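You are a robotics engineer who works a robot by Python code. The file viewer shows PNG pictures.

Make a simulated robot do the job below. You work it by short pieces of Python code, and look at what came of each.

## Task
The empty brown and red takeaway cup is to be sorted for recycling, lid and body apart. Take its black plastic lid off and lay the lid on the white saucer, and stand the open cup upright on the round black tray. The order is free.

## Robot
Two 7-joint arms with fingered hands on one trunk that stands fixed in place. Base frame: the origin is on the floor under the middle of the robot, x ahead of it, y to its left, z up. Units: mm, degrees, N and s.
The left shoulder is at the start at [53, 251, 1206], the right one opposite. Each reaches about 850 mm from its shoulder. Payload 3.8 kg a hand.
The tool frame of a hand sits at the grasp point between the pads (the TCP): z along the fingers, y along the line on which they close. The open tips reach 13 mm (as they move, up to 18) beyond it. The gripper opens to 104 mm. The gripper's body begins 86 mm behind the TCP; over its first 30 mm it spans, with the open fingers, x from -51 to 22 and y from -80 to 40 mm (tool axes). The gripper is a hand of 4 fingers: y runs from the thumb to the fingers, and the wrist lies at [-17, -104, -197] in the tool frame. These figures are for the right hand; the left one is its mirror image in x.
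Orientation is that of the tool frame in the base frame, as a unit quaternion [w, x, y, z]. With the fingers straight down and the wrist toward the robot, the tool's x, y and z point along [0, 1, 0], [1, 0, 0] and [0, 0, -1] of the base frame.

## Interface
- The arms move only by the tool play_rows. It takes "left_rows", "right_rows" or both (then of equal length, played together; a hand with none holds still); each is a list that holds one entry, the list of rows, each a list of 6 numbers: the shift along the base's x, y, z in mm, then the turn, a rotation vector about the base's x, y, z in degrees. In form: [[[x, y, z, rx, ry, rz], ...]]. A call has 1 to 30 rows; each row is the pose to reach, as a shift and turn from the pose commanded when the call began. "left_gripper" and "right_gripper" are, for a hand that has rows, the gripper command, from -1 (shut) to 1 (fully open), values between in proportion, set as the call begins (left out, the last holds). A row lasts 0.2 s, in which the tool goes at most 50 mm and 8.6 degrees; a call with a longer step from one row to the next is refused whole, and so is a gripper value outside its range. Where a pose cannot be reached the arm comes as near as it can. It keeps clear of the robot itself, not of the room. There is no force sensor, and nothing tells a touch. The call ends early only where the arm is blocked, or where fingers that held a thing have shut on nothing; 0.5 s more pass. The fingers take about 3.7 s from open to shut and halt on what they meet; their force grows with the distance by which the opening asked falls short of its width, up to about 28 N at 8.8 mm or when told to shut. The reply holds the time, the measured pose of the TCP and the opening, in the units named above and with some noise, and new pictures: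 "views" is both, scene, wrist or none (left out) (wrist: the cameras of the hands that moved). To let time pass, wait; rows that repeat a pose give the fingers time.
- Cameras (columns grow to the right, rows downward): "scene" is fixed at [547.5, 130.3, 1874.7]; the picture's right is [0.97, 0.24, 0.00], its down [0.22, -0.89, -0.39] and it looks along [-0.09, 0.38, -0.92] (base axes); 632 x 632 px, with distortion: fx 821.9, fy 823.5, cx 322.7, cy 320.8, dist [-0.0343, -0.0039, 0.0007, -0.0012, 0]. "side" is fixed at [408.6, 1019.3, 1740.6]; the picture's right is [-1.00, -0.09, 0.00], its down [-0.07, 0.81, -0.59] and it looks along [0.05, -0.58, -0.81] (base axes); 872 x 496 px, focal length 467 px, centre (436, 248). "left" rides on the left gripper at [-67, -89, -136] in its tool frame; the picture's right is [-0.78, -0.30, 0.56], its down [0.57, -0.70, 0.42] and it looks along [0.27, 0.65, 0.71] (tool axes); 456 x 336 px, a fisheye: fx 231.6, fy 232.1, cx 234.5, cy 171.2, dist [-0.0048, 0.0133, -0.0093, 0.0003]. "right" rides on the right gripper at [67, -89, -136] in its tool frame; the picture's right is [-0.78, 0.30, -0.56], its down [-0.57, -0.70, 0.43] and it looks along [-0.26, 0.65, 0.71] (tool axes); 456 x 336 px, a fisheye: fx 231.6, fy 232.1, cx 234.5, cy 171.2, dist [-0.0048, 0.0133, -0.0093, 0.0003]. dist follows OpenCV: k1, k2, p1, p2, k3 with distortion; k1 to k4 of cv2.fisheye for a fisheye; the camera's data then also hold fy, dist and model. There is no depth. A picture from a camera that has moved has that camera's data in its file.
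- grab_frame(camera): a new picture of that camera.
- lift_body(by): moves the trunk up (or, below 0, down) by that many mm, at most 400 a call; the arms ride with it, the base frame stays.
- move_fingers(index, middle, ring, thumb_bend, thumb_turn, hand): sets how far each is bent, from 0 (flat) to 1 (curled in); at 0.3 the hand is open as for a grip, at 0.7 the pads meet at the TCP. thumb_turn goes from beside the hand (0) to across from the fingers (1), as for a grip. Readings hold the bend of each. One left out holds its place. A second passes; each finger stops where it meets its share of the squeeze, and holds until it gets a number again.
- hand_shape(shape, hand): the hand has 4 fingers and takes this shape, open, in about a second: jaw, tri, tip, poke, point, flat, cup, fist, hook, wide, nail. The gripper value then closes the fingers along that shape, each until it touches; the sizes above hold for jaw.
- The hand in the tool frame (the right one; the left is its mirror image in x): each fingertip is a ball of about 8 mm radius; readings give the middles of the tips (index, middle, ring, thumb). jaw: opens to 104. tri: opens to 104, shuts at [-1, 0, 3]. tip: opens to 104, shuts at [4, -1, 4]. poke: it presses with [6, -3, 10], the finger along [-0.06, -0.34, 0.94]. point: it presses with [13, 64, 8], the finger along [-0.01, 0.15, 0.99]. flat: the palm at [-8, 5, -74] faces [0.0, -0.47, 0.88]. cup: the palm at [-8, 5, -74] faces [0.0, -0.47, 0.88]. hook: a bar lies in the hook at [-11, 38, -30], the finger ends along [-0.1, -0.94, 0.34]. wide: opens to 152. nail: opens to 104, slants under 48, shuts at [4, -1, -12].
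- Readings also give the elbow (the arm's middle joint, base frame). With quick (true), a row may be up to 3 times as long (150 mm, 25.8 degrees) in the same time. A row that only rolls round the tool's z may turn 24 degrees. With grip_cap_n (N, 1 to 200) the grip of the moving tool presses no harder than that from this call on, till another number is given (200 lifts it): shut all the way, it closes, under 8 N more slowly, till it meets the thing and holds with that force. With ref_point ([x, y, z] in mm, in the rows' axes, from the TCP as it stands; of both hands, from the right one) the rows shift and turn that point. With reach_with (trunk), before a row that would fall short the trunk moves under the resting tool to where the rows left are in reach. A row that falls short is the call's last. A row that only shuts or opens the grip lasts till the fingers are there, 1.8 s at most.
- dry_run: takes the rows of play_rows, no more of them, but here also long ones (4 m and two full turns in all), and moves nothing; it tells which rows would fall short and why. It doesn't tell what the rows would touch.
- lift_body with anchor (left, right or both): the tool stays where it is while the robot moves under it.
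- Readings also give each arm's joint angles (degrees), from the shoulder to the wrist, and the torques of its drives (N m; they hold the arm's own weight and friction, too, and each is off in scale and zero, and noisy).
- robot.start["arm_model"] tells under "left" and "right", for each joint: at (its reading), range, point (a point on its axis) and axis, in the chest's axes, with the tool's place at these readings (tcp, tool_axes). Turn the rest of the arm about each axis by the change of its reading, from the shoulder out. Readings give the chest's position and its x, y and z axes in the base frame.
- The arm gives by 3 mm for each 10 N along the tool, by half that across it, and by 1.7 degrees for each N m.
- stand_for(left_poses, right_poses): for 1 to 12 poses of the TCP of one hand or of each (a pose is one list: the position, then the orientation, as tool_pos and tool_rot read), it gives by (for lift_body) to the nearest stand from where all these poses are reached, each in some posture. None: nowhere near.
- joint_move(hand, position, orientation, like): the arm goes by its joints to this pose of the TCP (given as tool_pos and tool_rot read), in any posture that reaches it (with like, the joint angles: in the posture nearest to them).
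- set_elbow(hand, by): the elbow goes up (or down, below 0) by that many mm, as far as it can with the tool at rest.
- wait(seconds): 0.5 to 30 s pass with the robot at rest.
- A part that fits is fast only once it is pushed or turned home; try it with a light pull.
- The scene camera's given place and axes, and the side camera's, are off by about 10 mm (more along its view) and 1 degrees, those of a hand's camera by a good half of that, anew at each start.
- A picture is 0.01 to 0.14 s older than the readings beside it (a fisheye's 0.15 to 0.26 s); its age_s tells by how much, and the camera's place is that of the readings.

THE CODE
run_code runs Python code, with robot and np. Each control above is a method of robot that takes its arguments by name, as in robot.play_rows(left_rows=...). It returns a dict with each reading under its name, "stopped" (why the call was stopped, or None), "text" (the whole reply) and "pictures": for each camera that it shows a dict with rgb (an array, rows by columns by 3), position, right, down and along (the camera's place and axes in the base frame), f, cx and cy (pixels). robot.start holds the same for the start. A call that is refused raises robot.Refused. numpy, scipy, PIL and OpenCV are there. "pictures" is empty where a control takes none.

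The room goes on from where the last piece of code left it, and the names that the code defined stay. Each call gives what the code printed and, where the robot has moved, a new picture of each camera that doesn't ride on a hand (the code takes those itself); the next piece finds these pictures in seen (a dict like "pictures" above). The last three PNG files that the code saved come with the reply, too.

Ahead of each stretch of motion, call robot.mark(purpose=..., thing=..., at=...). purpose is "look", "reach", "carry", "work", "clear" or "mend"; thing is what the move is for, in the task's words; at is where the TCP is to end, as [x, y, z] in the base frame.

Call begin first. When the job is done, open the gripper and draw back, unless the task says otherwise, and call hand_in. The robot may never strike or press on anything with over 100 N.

Request:
begin()

```text
The code runs in /workdir/runs/start0.
time: 0.0
left_tool_pos: [401.7, 466.8, 1216.2]
left_tool_rot: [0.001, 0.707, 0.707, -0.002]
left_grip_width: 103.6
left_shape: jaw
left_bend: [0.3, 0.3, 0.3, 0.3, 0.98]
left_fingertips: [[-11.9, 58.5, 2.6], [11.0, 60.1, 3.8], [34.8, 60.3, 0.0], [-0.3, -60.2, 0.5]]
left_joint angles: [20.9, 92.2, 23.4, 112.5, 92.7, -91.3, 23.4]
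left_joint torques: [6.5, 11.62, 6.09, -0.76, -0.43, 0.71, 0.19]
left_elbow: [73.3, 571.0, 1238.2]
right_tool_pos: [460.7, 85.8, 1164.5]
right_tool_rot: [-0.001, 0.707, 0.707, -0.002]
right_grip_width: 103.7
right_shape: jaw
right_bend: [0.3, 0.3, 0.3, 0.3, 0.98]
right_fingertips: [[11.6, 59.2, 3.4], [-11.0, 59.1, 3.9], [-34.6, 58.9, -0.3], [0.4, -59.8, 1.3]]
right_joint angles: [118.7, 1.8, -85.8, 94.9, -103.1, 94.7, -87.9]
right_joint torques: [14.42, 1.29, 3.64, -1.99, -0.81, -0.02, 0.0]
right_elbow: [345.5, -230.6, 1334.9]
trunk travel left (down, up): [-358.0, 398.0]
chest position: [36.5, 2.1, 1207.4]
chest axes: [[0.996, 0.0, -0.0898], [-0.0002, 1.0, -0.0018], [0.0898, 0.0018, 0.996]]
at 0 s; pictures: scene, side
```

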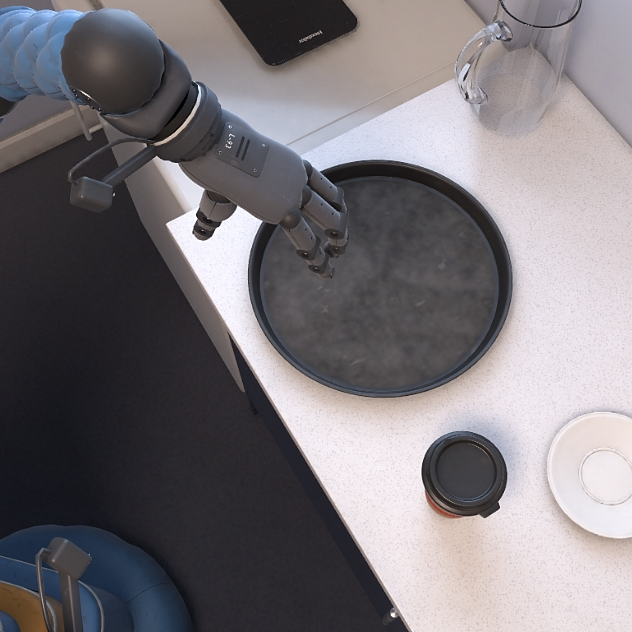

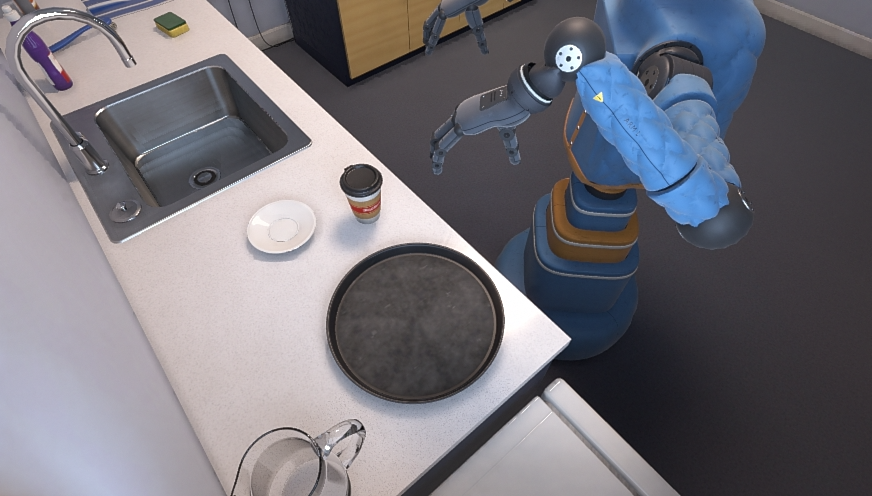

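```python
import numpy as np, cv2
from PIL import Image
print(robot.start.keys())
print(robot.start['arm_model'])
P={}
for c in ['scene','side','left','right']:
    r=robot.grab_frame(camera=c)
    p=r['pictures'][c]
    P[c]=p
    print(c,{k:v for k,v in p.items() if k!='rgb'},p['rgb'].shape)
def crop(p,x0,y0,x1,y1,s,name):
    im=Image.fromarray(p['rgb'][y0:y1,x0:x1]).resize(((x1-x0)*s,(y1-y0)*s),Image.BICUBIC)
    im.save(name)
crop(P['scene'],400,400,540,540,7,'a.png')
crop(P['side'],320,145,410,235,10,'b.png')
Image.fromarray(np.hstack([P['left']['rgb'],P['right']['rgb']])).resize((1824,672),Image.BICUBIC).save('c.png')
```

```text
dict_keys(['stopped', 'text', 'time', 'left_tool_pos', 'left_tool_rot', 'left_grip_width', 'left_shape', 'left_bend', 'left_fingertips', 'left_joint angles', 'left_joint torques', 'left_elbow', 'right_tool_pos', 'right_tool_rot', 'right_grip_width', 'right_shape', 'right_bend', 'right_fingertips', 'right_joint angles', 'right_joint torques', 'right_elbow', 'trunk travel left (down, up)', 'chest position', 'chest axes', 'pictures', 'arm_model'])
{'left': {'at': [20.91, 92.23, 23.44, 112.53, 92.73, -91.29, 23.41], 'range': [[-66.0, 170.0], [-23.0, 147.0], [-147.0, 147.0], [2.0, 144.0], [-164.0, 164.0], [-115.0, 115.0], [-172.0, 172.0]], 'point': [[16.5, 179.5, 1.0], [16.5, 248.5, 1.1], [15.1, 345.1, 4.8], [33.0, 570.1, 34.1], [104.0, 559.3, 103.3], [238.4, 478.7, 231.4], [275.4, 478.8, 190.7]], 'axis': [[0.0002, -1.0, -0.0018], [0.9331, -0.0005, 0.3595], [0.0142, -0.9992, -0.0381], [0.7008, 0.0371, -0.7124], [-0.6642, 0.3983, -0.6326], [-0.2933, -0.9172, -0.2695], [-0.6724, -0.0025, 0.7402]], 'slides': [False, False, False, False, False, False, False], 'tcp': [360.4, 462.5, 45.2], 'tool_axes': [[-0.0009, 1.0, 0.0026], [0.9958, 0.0006, 0.0916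], [0.0916, 0.0026, -0.9958]]}, 'right': {'at': [118.68, 1.75, -85.83, 94.86, -103.08, 94.72, -87.9], 'range': [[-66.0, 170.0], [-23.0, 147.0], [-147.0, 147.0], [2.0, 144.0], [-164.0, 164.0], [-115.0, 115.0], [-172.0, 172.0]], 'point': [[16.6, -183.8, 0.3], [16.6, -252.8, 0.2], [101.3, -255.8, 46.8], [298.6, -233.4, 158.0], [316.5, -137.0, 176.1], [299.8, 64.5, 184.0], [336.7, 64.6, 143.3]], 'axis': [[0.0002, -1.0, -0.0018], [0.4824, 0.0016, -0.876], [0.8756, -0.0313, 0.4821], [-0.483, -0.0743, 0.8724], [-0.0827, 0.9958, 0.039], [-0.7397, -0.0351, -0.672], [0.6724, 0.0022, -0.7402]], 'slides': [False, False, False, False, False, False, False], 'tcp': [421.7, 81.8, -2.1], 'tool_axes': [[-0.0004, 1.0, 0.0026], [0.9958, 0.0001, 0.0915], [0.0915, 0.0026, -0.9958]]}}
scene {'position': array([ 547.5,  130.3, 1874.7]), 'right': array([0.9711, 0.2388, 0.    ]), 'down': array([ 0.2199, -0.8945, -0.3892]), 'along': array([-0.0929,  0.378 , -0.9211]), 'f': 821.9, 'cx': 322.7, 'cy': 320.8, 'fy': 823.5, 'dist': array([-0.0343, -0.0039,  0.0007, -0.0012,  0.    ]), 'model': 'radial', 'age_s': 0.114} (632, 632, 3)
side {'position': array([ 408.6, 1019.3, 1740.6]), 'right': array([-0.9963, -0.0858,  0.    ]), 'down': array([-0.0696,  0.8076, -0.5856]), 'along': array([ 0.0502, -0.5834, -0.8106]), 'f': 466.8, 'cx': 436.0, 'cy': 248.0, 'age_s': 0.069} (496, 872, 3)
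left {'position': array([ 314.4,  399.4, 1354.4]), 'right': array([-0.2943, -0.7781, -0.555 ]), 'down': array([-0.703 ,  0.5697, -0.4258]), 'along': array([ 0.6474,  0.2648, -0.7147]), 'f': 231.6, 'cx': 234.5, 'cy': 171.2, 'fy': 232.1, 'dist': array([-0.0048,  0.0133, -0.0093,  0.0003]), 'model': 'fisheye', 'age_s': 0.196} (336, 456, 3)
right {'position': array([ 370.4,  153.5, 1302.1]), 'right': array([ 0.2956, -0.7749,  0.5588]), 'down': array([-0.7014, -0.5732, -0.4238]), 'along': array([ 0.6486, -0.2666, -0.7128]), 'f': 231.6, 'cx': 234.5, 'cy': 171.2, 'fy': 232.1, 'dist': array([-0.0048,  0.0133, -0.0093,  0.0003]), 'model': 'fisheye', 'age_s': 0.173} (336, 456, 3)
at 0 s; pictures: a.png, b.png, c.png
```

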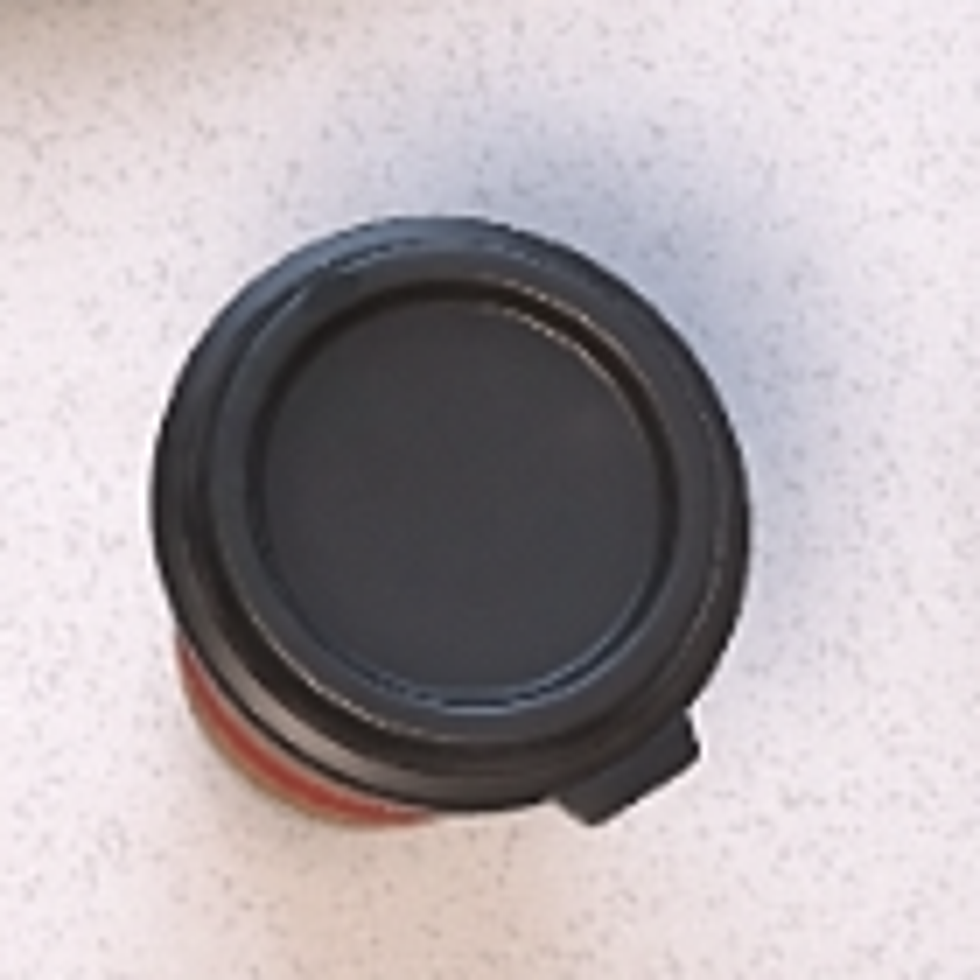

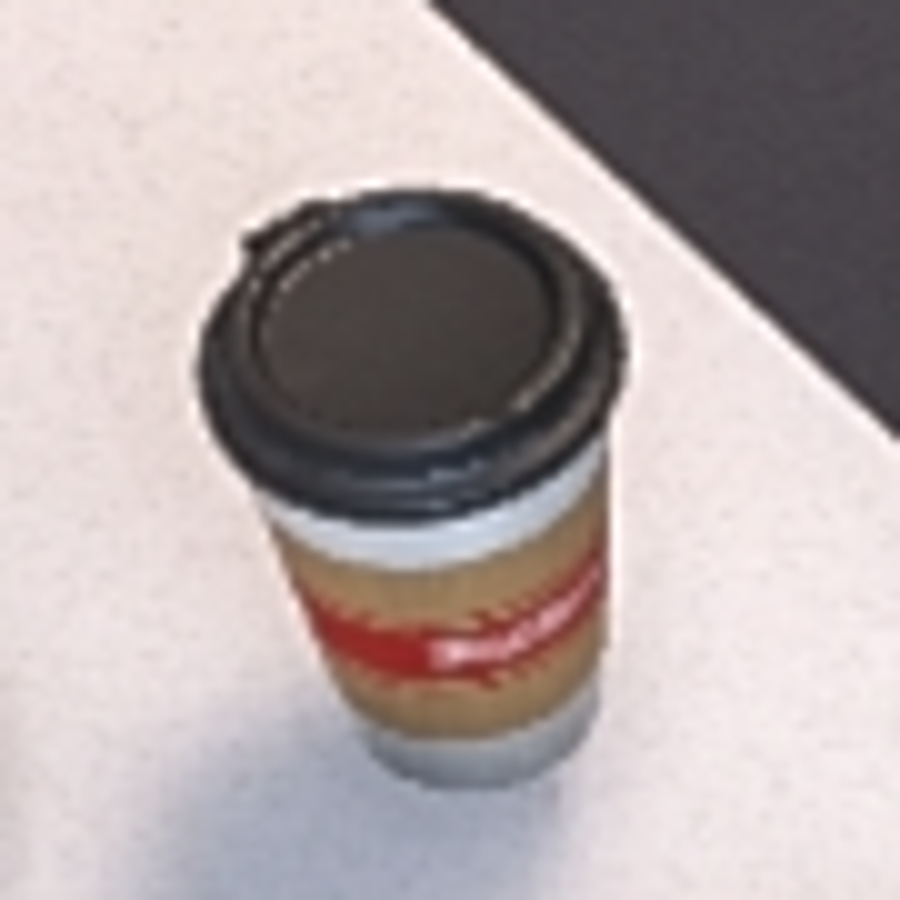

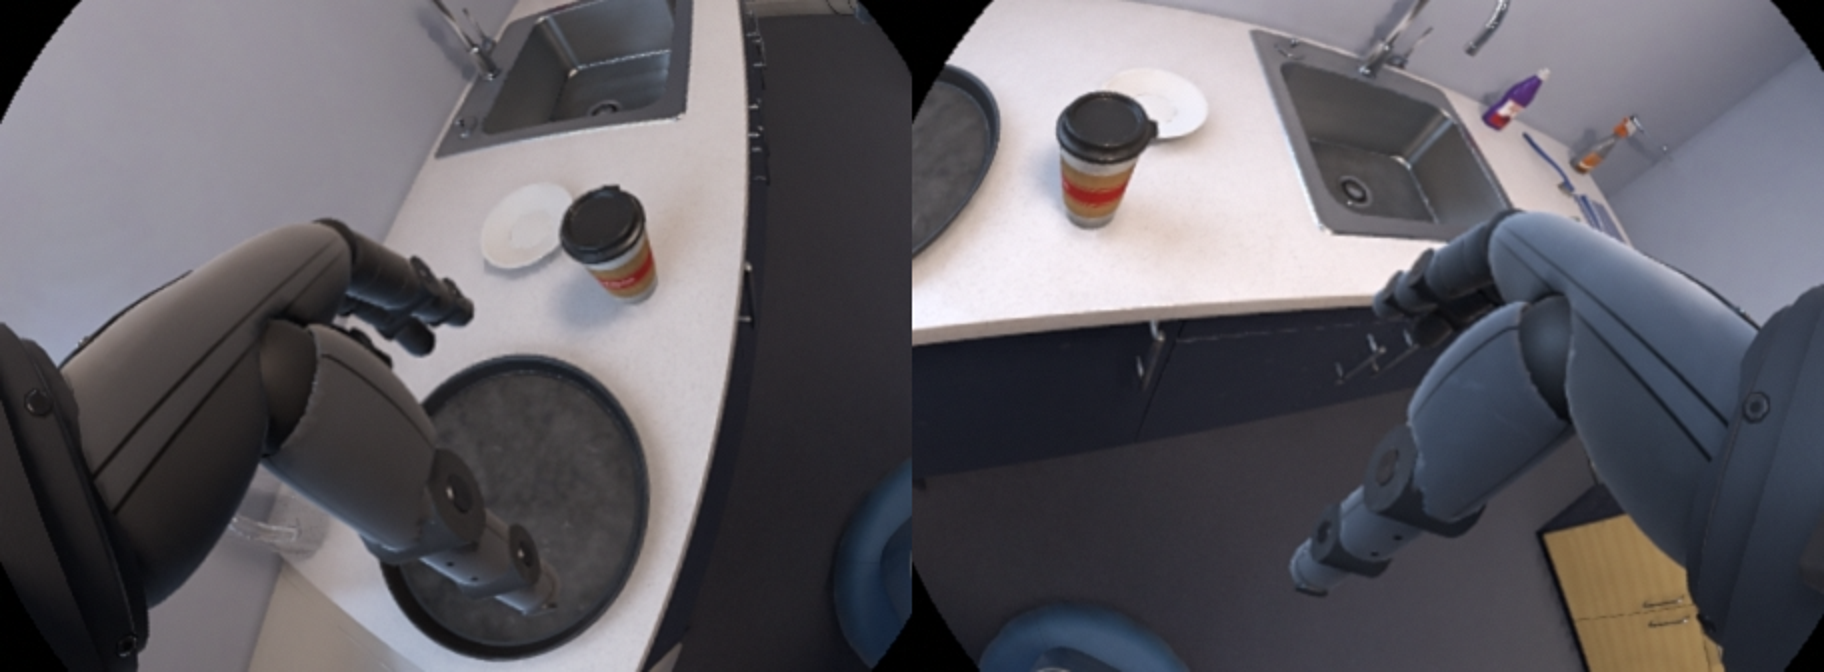

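```python
def avg(c,n=8):
    ps=[robot.grab_frame(camera=c)['pictures'][c] for i in range(n)]
    p=dict(ps[-1]); p['rgb']=np.clip(np.mean([q['rgb'].astype(float) for q in ps],0)+.5,0,255).astype(np.uint8)
    for k in ['position','right','down','along']:
        p[k]=np.mean([q[k] for q in ps],0)
    return p
P={c:avg(c) for c in ['scene','side','left','right']}
def camR(p):
    R=np.array([p['right'],p['down'],p['along']],float)
    u,s,vt=np.linalg.svd(R); return u@vt
def proj(p,X):
    X=np.atleast_2d(X).astype(float)
    c=(X-p['position'])@camR(p).T
    fx=p['f'];fy=p.get('fy',fx)
    m=p.get('model')
    if m=='fisheye':
        r=np.hypot(c[:,0],c[:,1]); th=np.arctan2(r,c[:,2]); k=p['dist']
        td=th*(1+k[0]*th**2+k[1]*th**4+k[2]*th**6+k[3]*th**8)
        x=td*c[:,0]/r;y=td*c[:,1]/r
    else:
        x=c[:,0]/c[:,2];y=c[:,1]/c[:,2]
        if m=='radial':
            k1,k2,p1,p2,k3=p['dist'];r2=x*x+y*y
            g=1+k1*r2+k2*r2**2+k3*r2**3
            x,y=x*g+2*p1*x*y+p2*(r2+2*x*x),y*g+p1*(r2+2*y*y)+2*p2*x*y
    return np.c_[fx*x+p['cx'],fy*y+p['cy']]
def ray(p,uv):
    uv=np.atleast_2d(uv).astype(float)
    fx=p['f'];fy=p.get('fy',fx)
    K=np.array([[fx,0,p['cx']],[0,fy,p['cy']],[0,0,1]])
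    m=p.get('model')
    if m=='fisheye':
        x=(uv[:,0]-p['cx'])/fx;y=(uv[:,1]-p['cy'])/fy;td=np.hypot(x,y);th=td.copy();k=p['dist']
        for i in range(20): th=td/(1+k[0]*th**2+k[1]*th**4+k[2]*th**6+k[3]*th**8)
        d=np.c_[np.sin(th)*x/td,np.sin(th)*y/td,np.cos(th)]
    else:
        xy=cv2.undistortPoints(uv.reshape(-1,1,2),K,np.array(p['dist']) if m=='radial' else None).reshape(-1,2)
        d=np.c_[xy,np.ones(len(xy))]
    d=d@camR(p); return d/np.linalg.norm(d,axis=1)[:,None]
def tri(obs):
    A=np.zeros((3,3));b=np.zeros(3)
    for p,uv in obs:
        d=ray(p,uv)[0];M=np.eye(3)-np.outer(d,d);A+=M;b+=M@p['position']
    X=np.linalg.solve(A,b)
    return X,[np.round(proj(p,X)[0]-uv,1) for p,uv in obs]
def onz(p,uv,z):
    d=ray(p,uv);t=(z-p['position'][2])/d[:,2];return p['position']+d*t[:,None]
print(tri([(P['scene'],(400+462/7-.5,400+495/7-.5)),(P['side'],(320+41-.5,145+32.5-.5)),(P['left'],(600/2,220/2)),(P['right'],((1106-912)/2,120/2))]))
print('corner',tri([(P['scene'],(166,224)),(P['side'],(571,340))]))
print('saucer',tri([(P['scene'],(606,476)),(P['side'],(283,229))]))
crop(P['left'],230,75,345,170,9,'a.png')
crop(P['right'],55,25,160,125,9,'b.png')
crop(P['scene'],0,0,632,632,2,'c.png')
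```

```text
(array([ 632.41104039,  347.6785056 , 1036.90847288]), [array([-12.6,  -3.4]), array([-3.8,  1. ]), array([-1. , -0.8]), array([3.4, 0.2])])
corner (array([195.63056259, 616.67159974, 904.19033202]), [array([-10. ,  -2.9]), array([-7.4,  0.8])])
saucer (array([812.49468741, 406.9675798 , 922.20797998]), [array([-7.4,  0.1]), array([-3.9, -0.5])])
at 0 s; pictures: a.png, b.png, c.png
```

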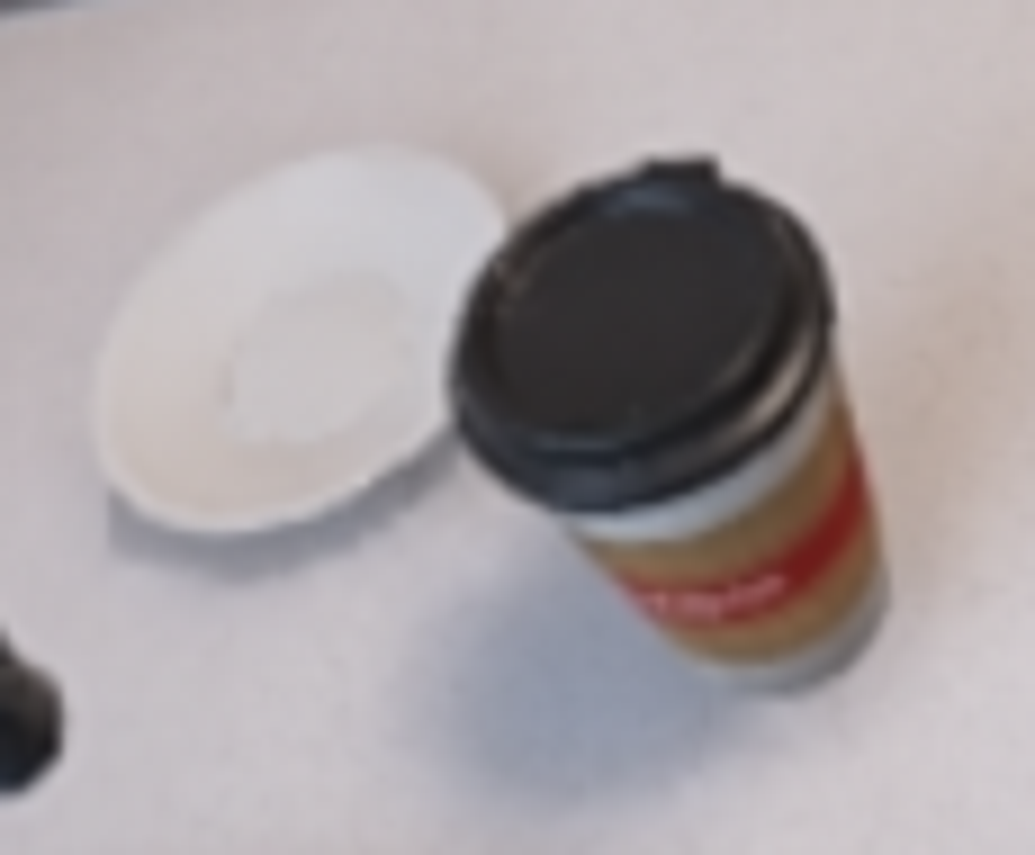

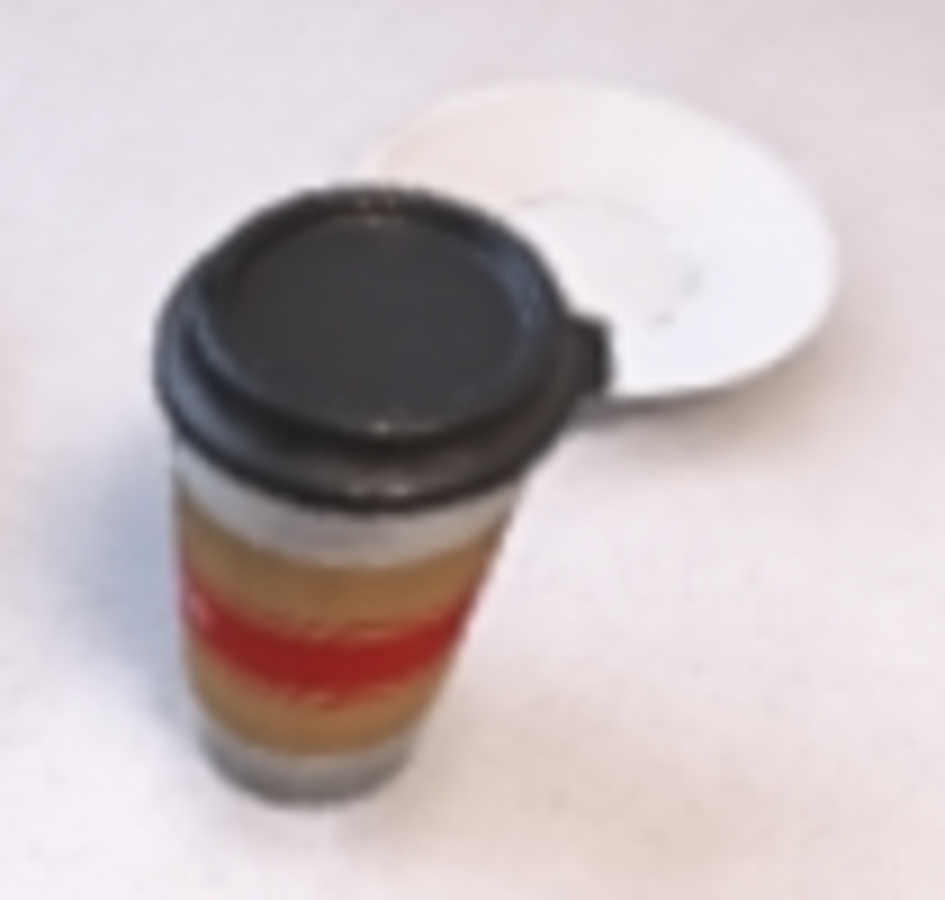

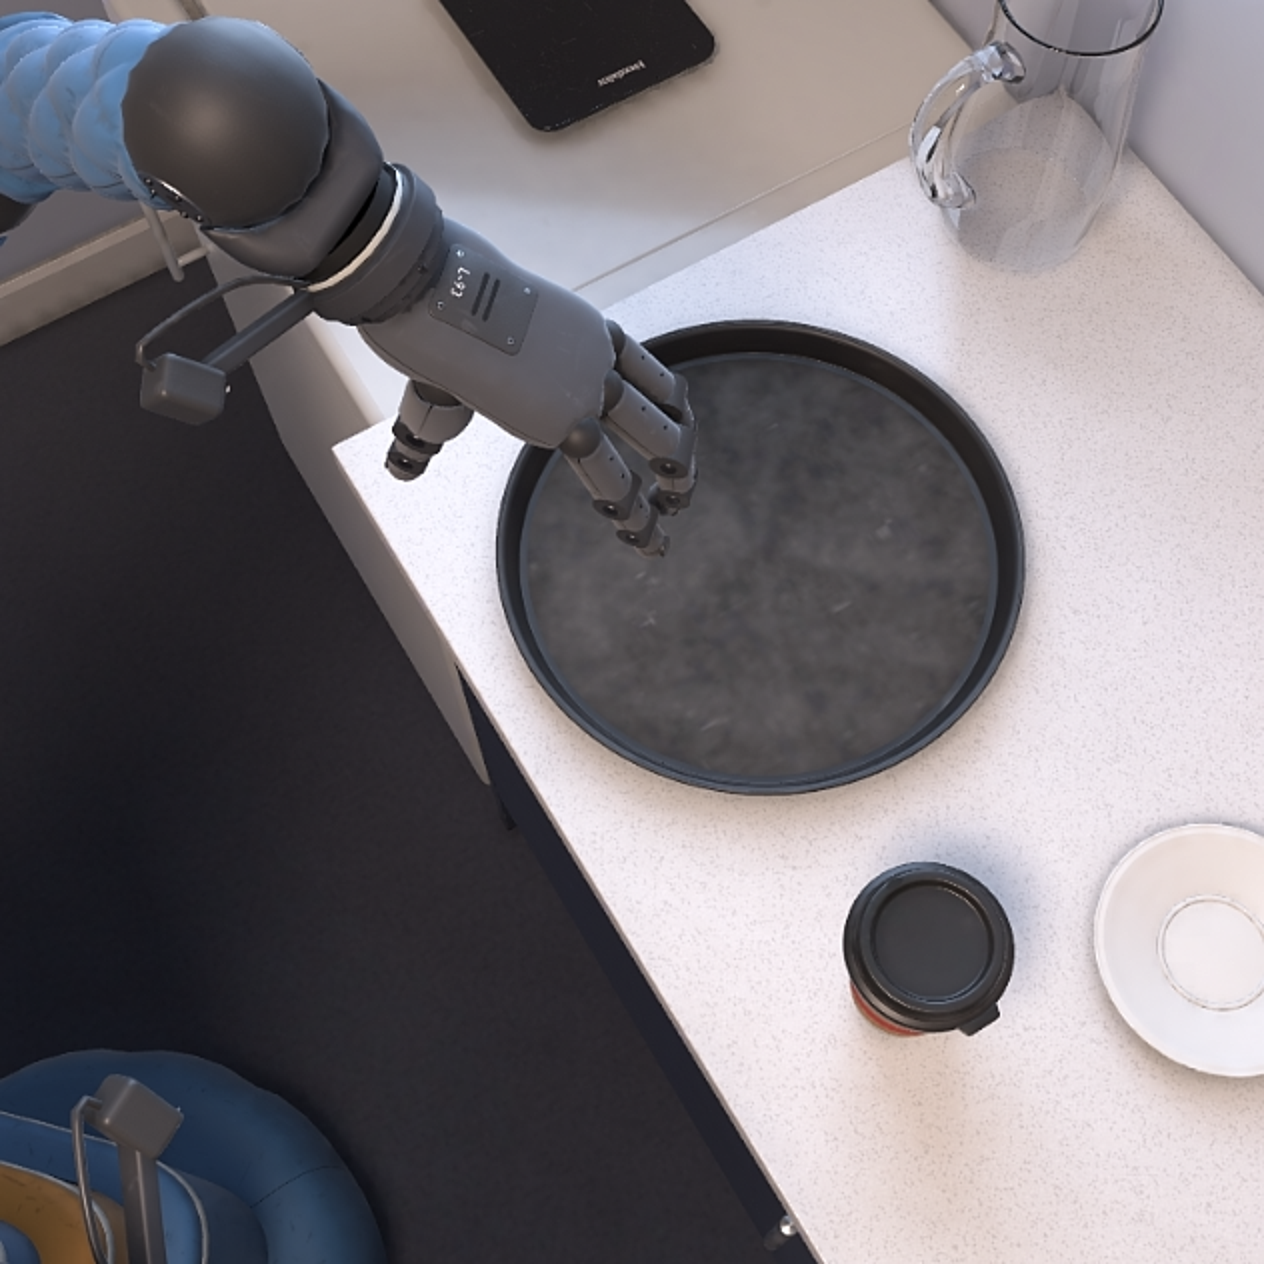

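```python
from scipy.spatial.transform import Rotation as Rot
def q2R(q): return Rot.from_quat([q[1],q[2],q[3],q[0]]).as_matrix()
def R2q(R):
    q=Rot.from_matrix(R).as_quat(); return [q[3],q[0],q[1],q[2]]
def tips(r,h): return np.array(r[h+'_fingertips'])@q2R(r[h+'_tool_rot']).T+np.array(r[h+'_tool_pos'])
from PIL import ImageDraw
def view(p,box,s,pts=None,lines=None,gam=1.0,grid=10,balls=None):
    x0,y0,x1,y1=box
    a=p['rgb'][y0:y1,x0:x1].astype(float)/255
    im=Image.fromarray((a**gam*255).astype(np.uint8)).resize((a.shape[1]*s,a.shape[0]*s),Image.BICUBIC)
    d=ImageDraw.Draw(im)
    T=lambda uv:((uv[0]-x0+.5)*s,(uv[1]-y0+.5)*s)
    if grid:
        for x in range((x0//grid+1)*grid,x1,grid):
            X=T((x,0))[0]; d.line([(X,0),(X,6)],fill=(255,255,0)); d.text((X+2,6),str(x),fill=(255,255,0))
        for y in range((y0//grid+1)*grid,y1,grid):
            Y=T((0,y))[1]; d.line([(0,Y),(6,Y)],fill=(255,255,0)); d.text((8,Y-4),str(y),fill=(255,255,0))
    if pts is not None:
        for uv in proj(p,pts):
            X,Y=T(uv); d.ellipse([X-2,Y-2,X+2,Y+2],fill=(255,0,0))
    if balls is not None:
        for B in balls:
            v=B-p['position'];v/=np.linalg.norm(v);e=np.cross(v,[0.3,0.5,1]);e/=np.linalg.norm(e);f=np.cross(v,e)
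            t=np.linspace(0,2*np.pi,40)
            d.line([T(uv) for uv in proj(p,B+8*(np.outer(np.cos(t),e)+np.outer(np.sin(t),f)))],fill=(255,0,0))
    if lines is not None:
        for L in lines: d.line([T(uv) for uv in proj(p,L)],fill=(0,255,0))
    return im
def hcat(ims,name):
    W=sum(i.width for i in ims);H=max(i.height for i in ims);o=Image.new('RGB',(W,H));x=0
    for i in ims:o.paste(i,(x,0));x+=i.width
    o.save(name)
S=robot.start
TL,TR=tips(S,'left'),tips(S,'right')
B=np.vstack([TL,TR])
view(P['scene'],(170,190,360,300),7,balls=B,gam=.6).save('a.png')
view(P['side'],(405,10,545,190),7,balls=B,gam=.6).save('b.png')
hcat([view(P['left'],(170,120,300,320),6,balls=B,gam=.6),view(P['right'],(170,120,300,320),6,balls=B,gam=.6)],'c.png')
```

```text
at 0 s; pictures: a.png, b.png, c.png
```

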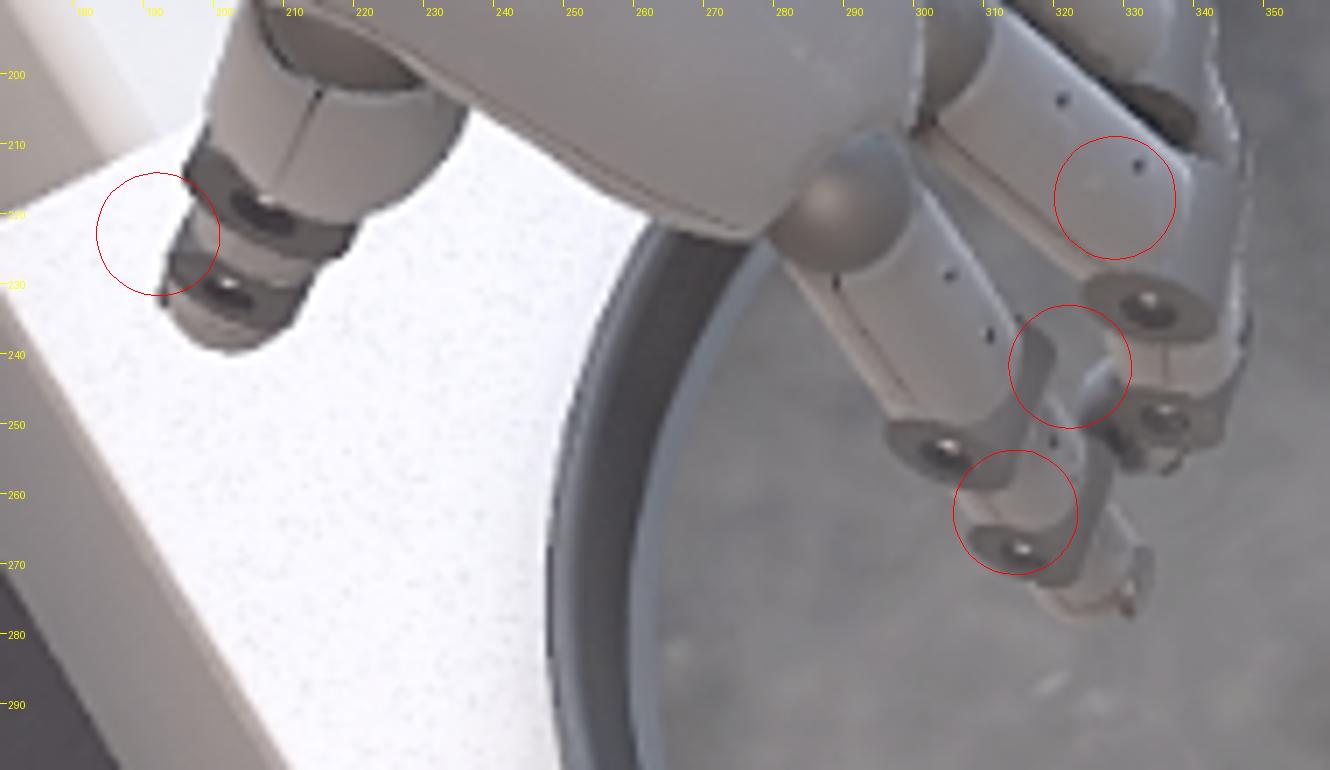

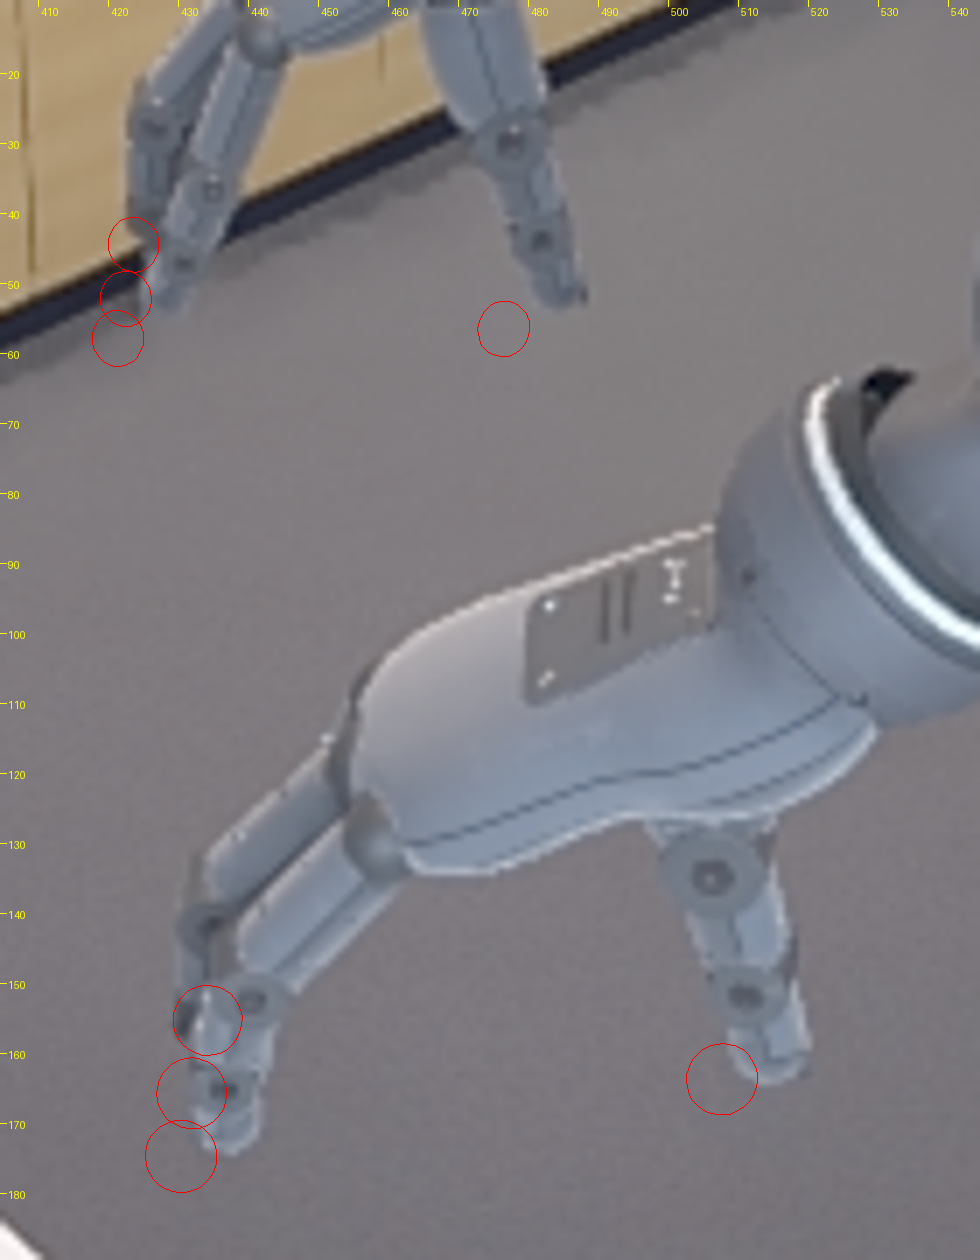

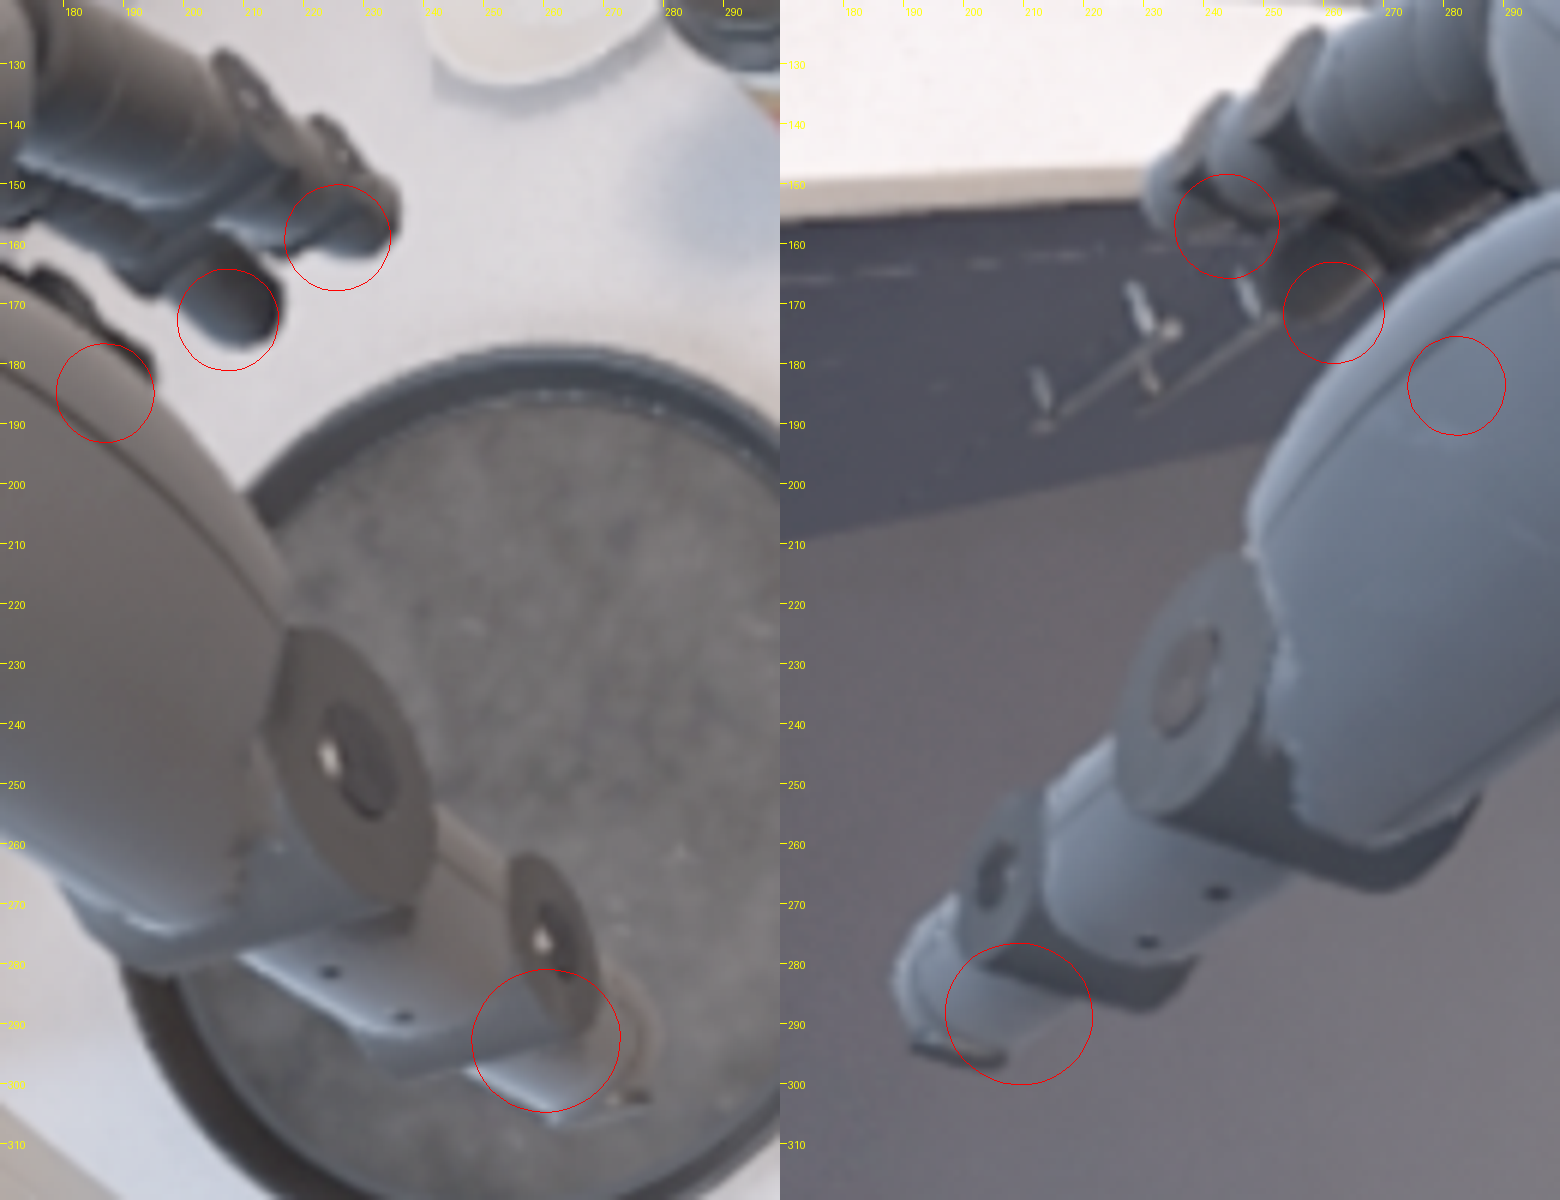

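```python
view(P['side'],(20,30,340,270),5).save('a.png')
view(P['left'],(200,0,400,110),7).save('b.png')
view(P['right'],(150,0,330,135),7).save('c.png')
```

```text
at 0 s; pictures: a.png, b.png, c.png
```

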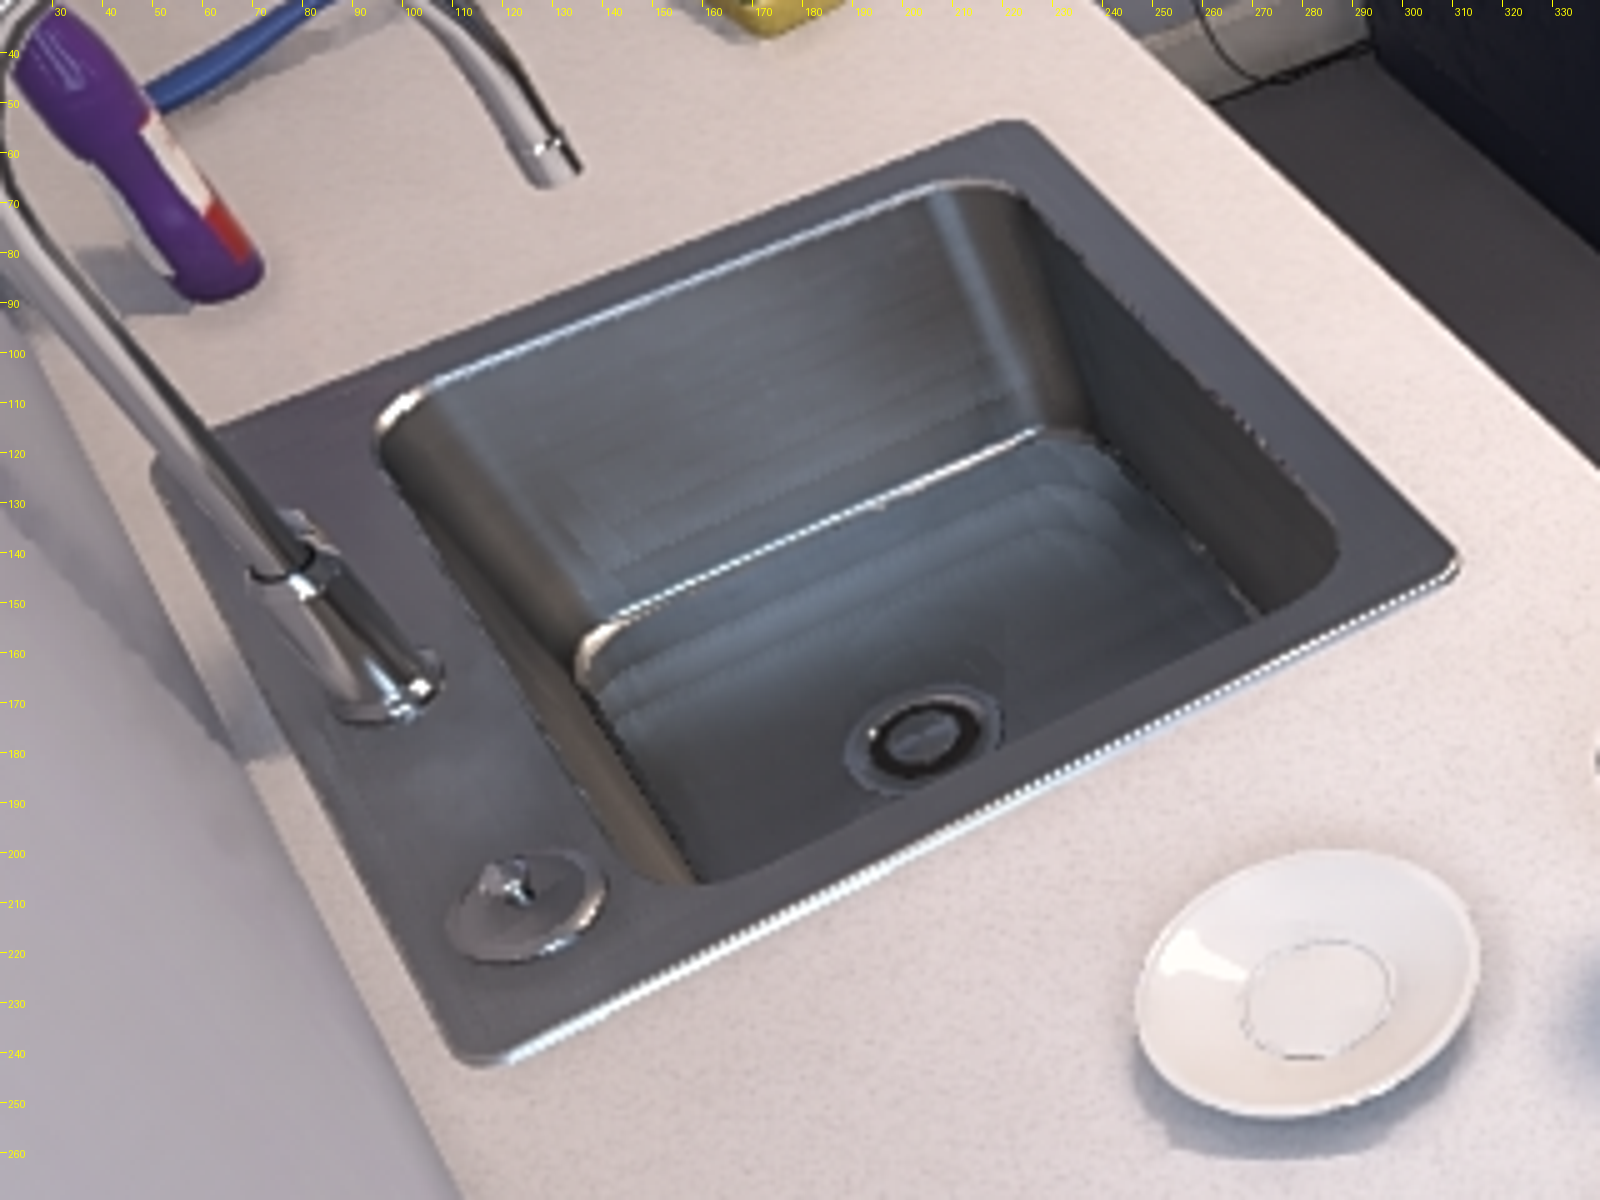

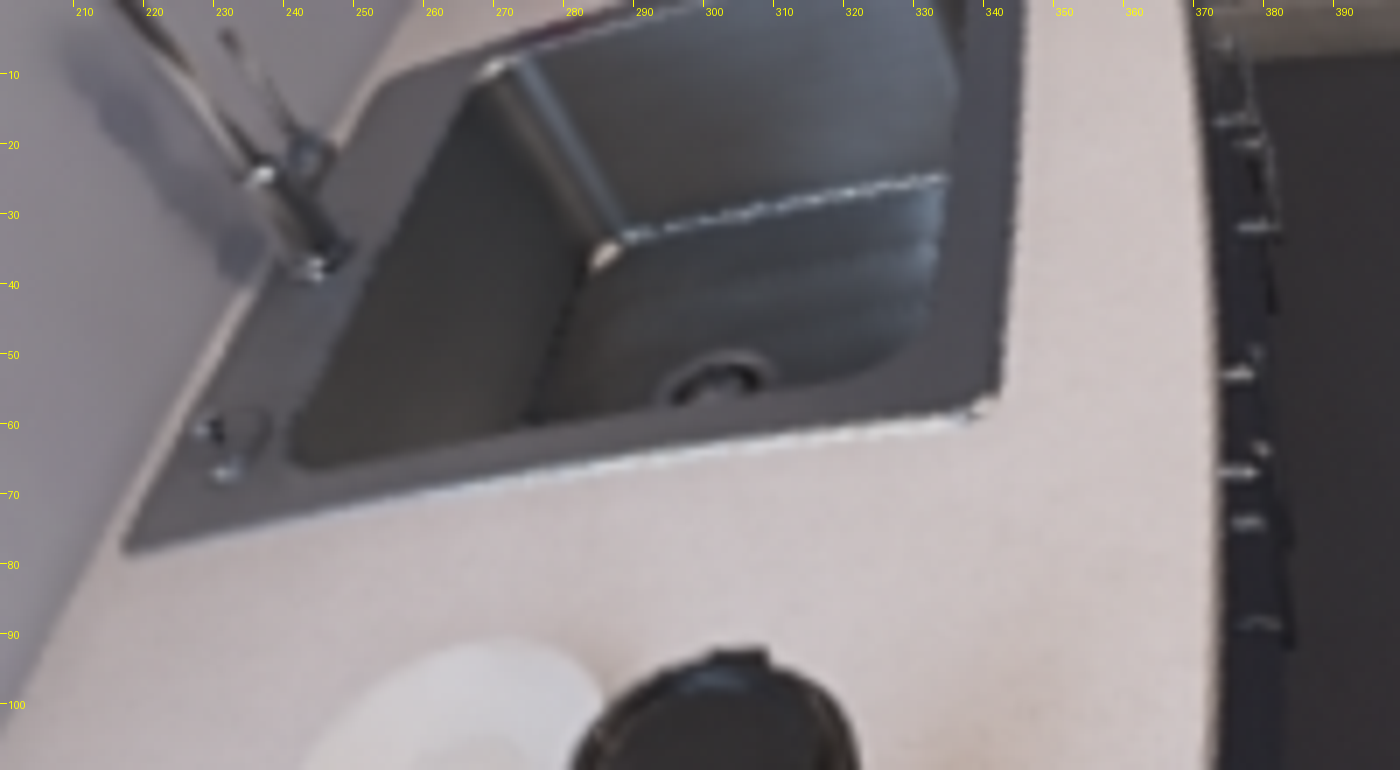

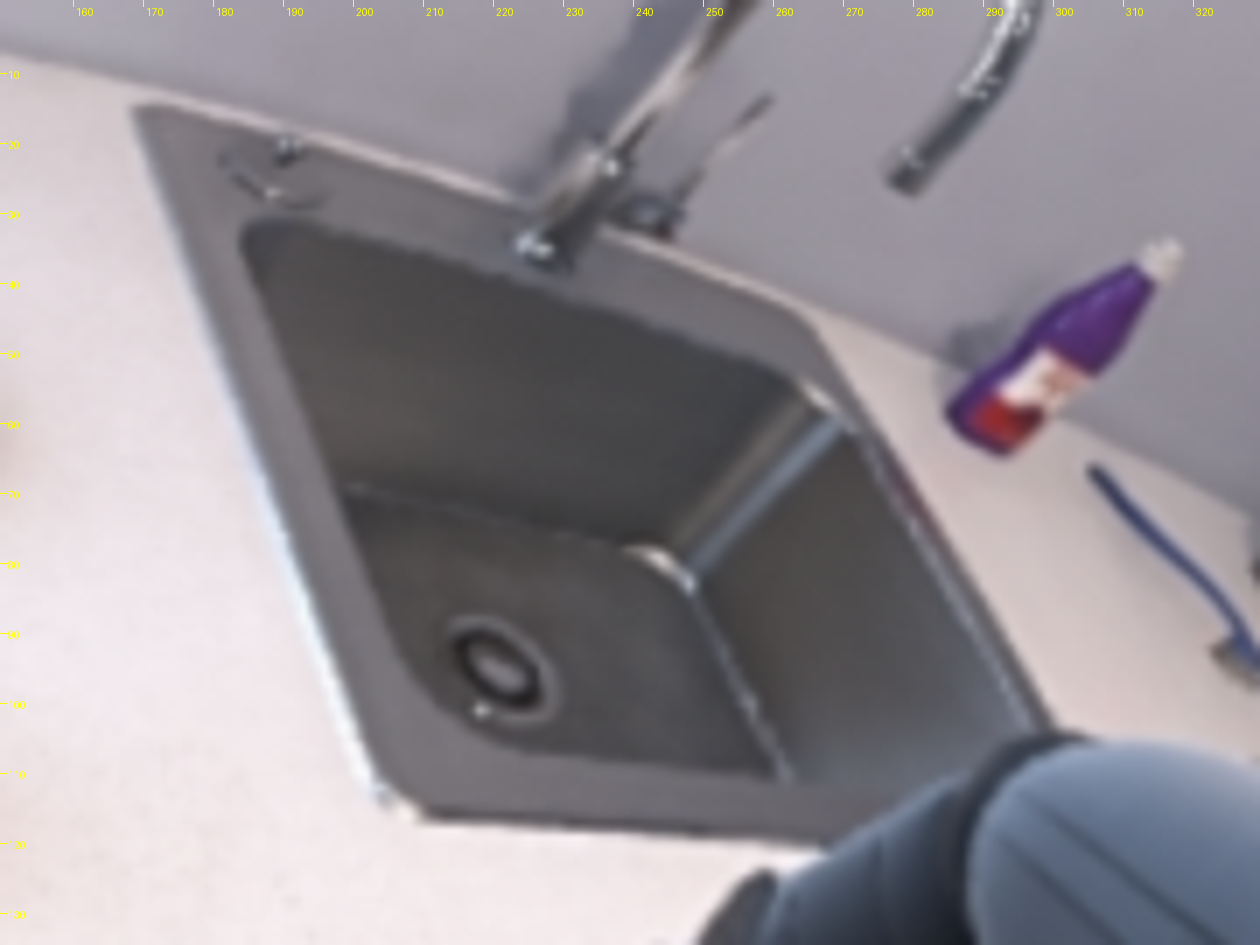

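```python
from scipy.optimize import least_squares
from scipy.ndimage import map_coordinates
def C(x0,y0,s,pts): return [(x0+x/s-.5,y0+y/s-.5) for x,y in pts]
pts={'sBL':{'side':(113,245),'left':(215.5,79),'right':(167.5,13.5)},
 'sFL':{'side':(313.5,143),'left':(342,58),'right':(205,116)},
 'sBR':{'side':(48,121),'left':(254,11),'right':(264.5,44.5)},
 'drain':{'side':(204.3,177.3),'left':(302,55.5),'right':(220.5,94.8)},
 'cFL':{'scene':(165.5,223.5),'side':(571,340)},
 'tab1':{'scene':C(400,400,7,[(700,755)])[0],'side':C(320,145,10,[(242,240)])[0],'left':C(230,75,9,[(648,162)])[0],'right':C(55,25,9,[(608,324)])[0]},
 'tab2':{'scene':C(400,400,7,[(597,824)])[0],'side':C(320,145,10,[(313,202)])[0],'left':C(230,75,9,[(716,159)])[0],'right':C(55,25,9,[(612,383)])[0]},
}
circ={'saucer':{'scene':C(0,0,2,[(1095,935),(1110,877),(1150,838),(1200,824),(1250,829),(1110,1000),(1160,1055),(1230,1077)]),
  'side':C(20,30,5,[(1136,1000),(1165,925),(1240,869),(1335,850),(1430,878),(1480,965),(1450,1045),(1370,1100),(1275,1117),(1180,1088)]),
  'left':C(230,75,9,[(93,420),(130,300),(240,187),(375,146),(470,180),(330,507),(220,534),(130,503),(420,450)]),
  'right':C(55,25,9,[(400,130),(550,80),(700,112),(810,200),(836,270),(790,350),(680,393)])},
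 'well':{'scene':C(0,0,2,[(1158,950),(1175,910),(1215,895),(1255,912),(1180,998),(1218,1010)]),
  'side':C(20,30,5,[(1243,1010),(1275,957),(1330,941),(1392,985),(1360,1042),(1303,1057)])}}
# dark silhouettes: lid and tray
def edge(p,c,angs,r0,r1):
    g=p['rgb'].astype(float).mean(2);out=[]
    for a in np.radians(angs):
        r=np.arange(r0,r1,.1);x=c[0]+r*np.cos(a);y=c[1]+r*np.sin(a)
        if x.min()<0 or y.min()<0 or y.max()>g.shape[0]-1: continue
        v=map_coordinates(g,[y,x],order=1)
        dv=v[12:]-v[:-12];i=np.argmax(dv)
        if dv[i]>25: out.append((x[i+6],y[i+6]))
    return np.array(out)
tray={'scene':edge(P['scene'],(380,278),np.arange(-105,195,10),112,140),
 'side':edge(P['side'],(416,322),np.arange(170,375,10),70,96),
 'left':edge(P['left'],(257,253),np.arange(-130,120,10),58,82)}
print({k:len(v) for k,v in tray.items()})
circ['tray']=tray
def show(p,box,s,uv,**k):
    im=view(p,box,s,**k);d=ImageDraw.Draw(im)
    for u in uv:
        X,Y=(u[0]-box[0]+.5)*s,(u[1]-box[1]+.5)*s;d.ellipse([X-2,Y-2,X+2,Y+2],fill=(255,0,0))
    return im
hcat([show(P['scene'],(230,140,530,420),2,tray['scene']),show(P['side'],(310,230,520,420),3,tray['side']),show(P['left'],(170,160,340,336),3,tray['left'])],'a.png')
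view(P['right'],(0,10,250,190),6).save('b.png')
view(P['left'],(100,100,400,336),5).save('c.png')
```

```text
{'scene': 30, 'side': 21, 'left': 25}
at 0 s; pictures: a.png, b.png, c.png
```

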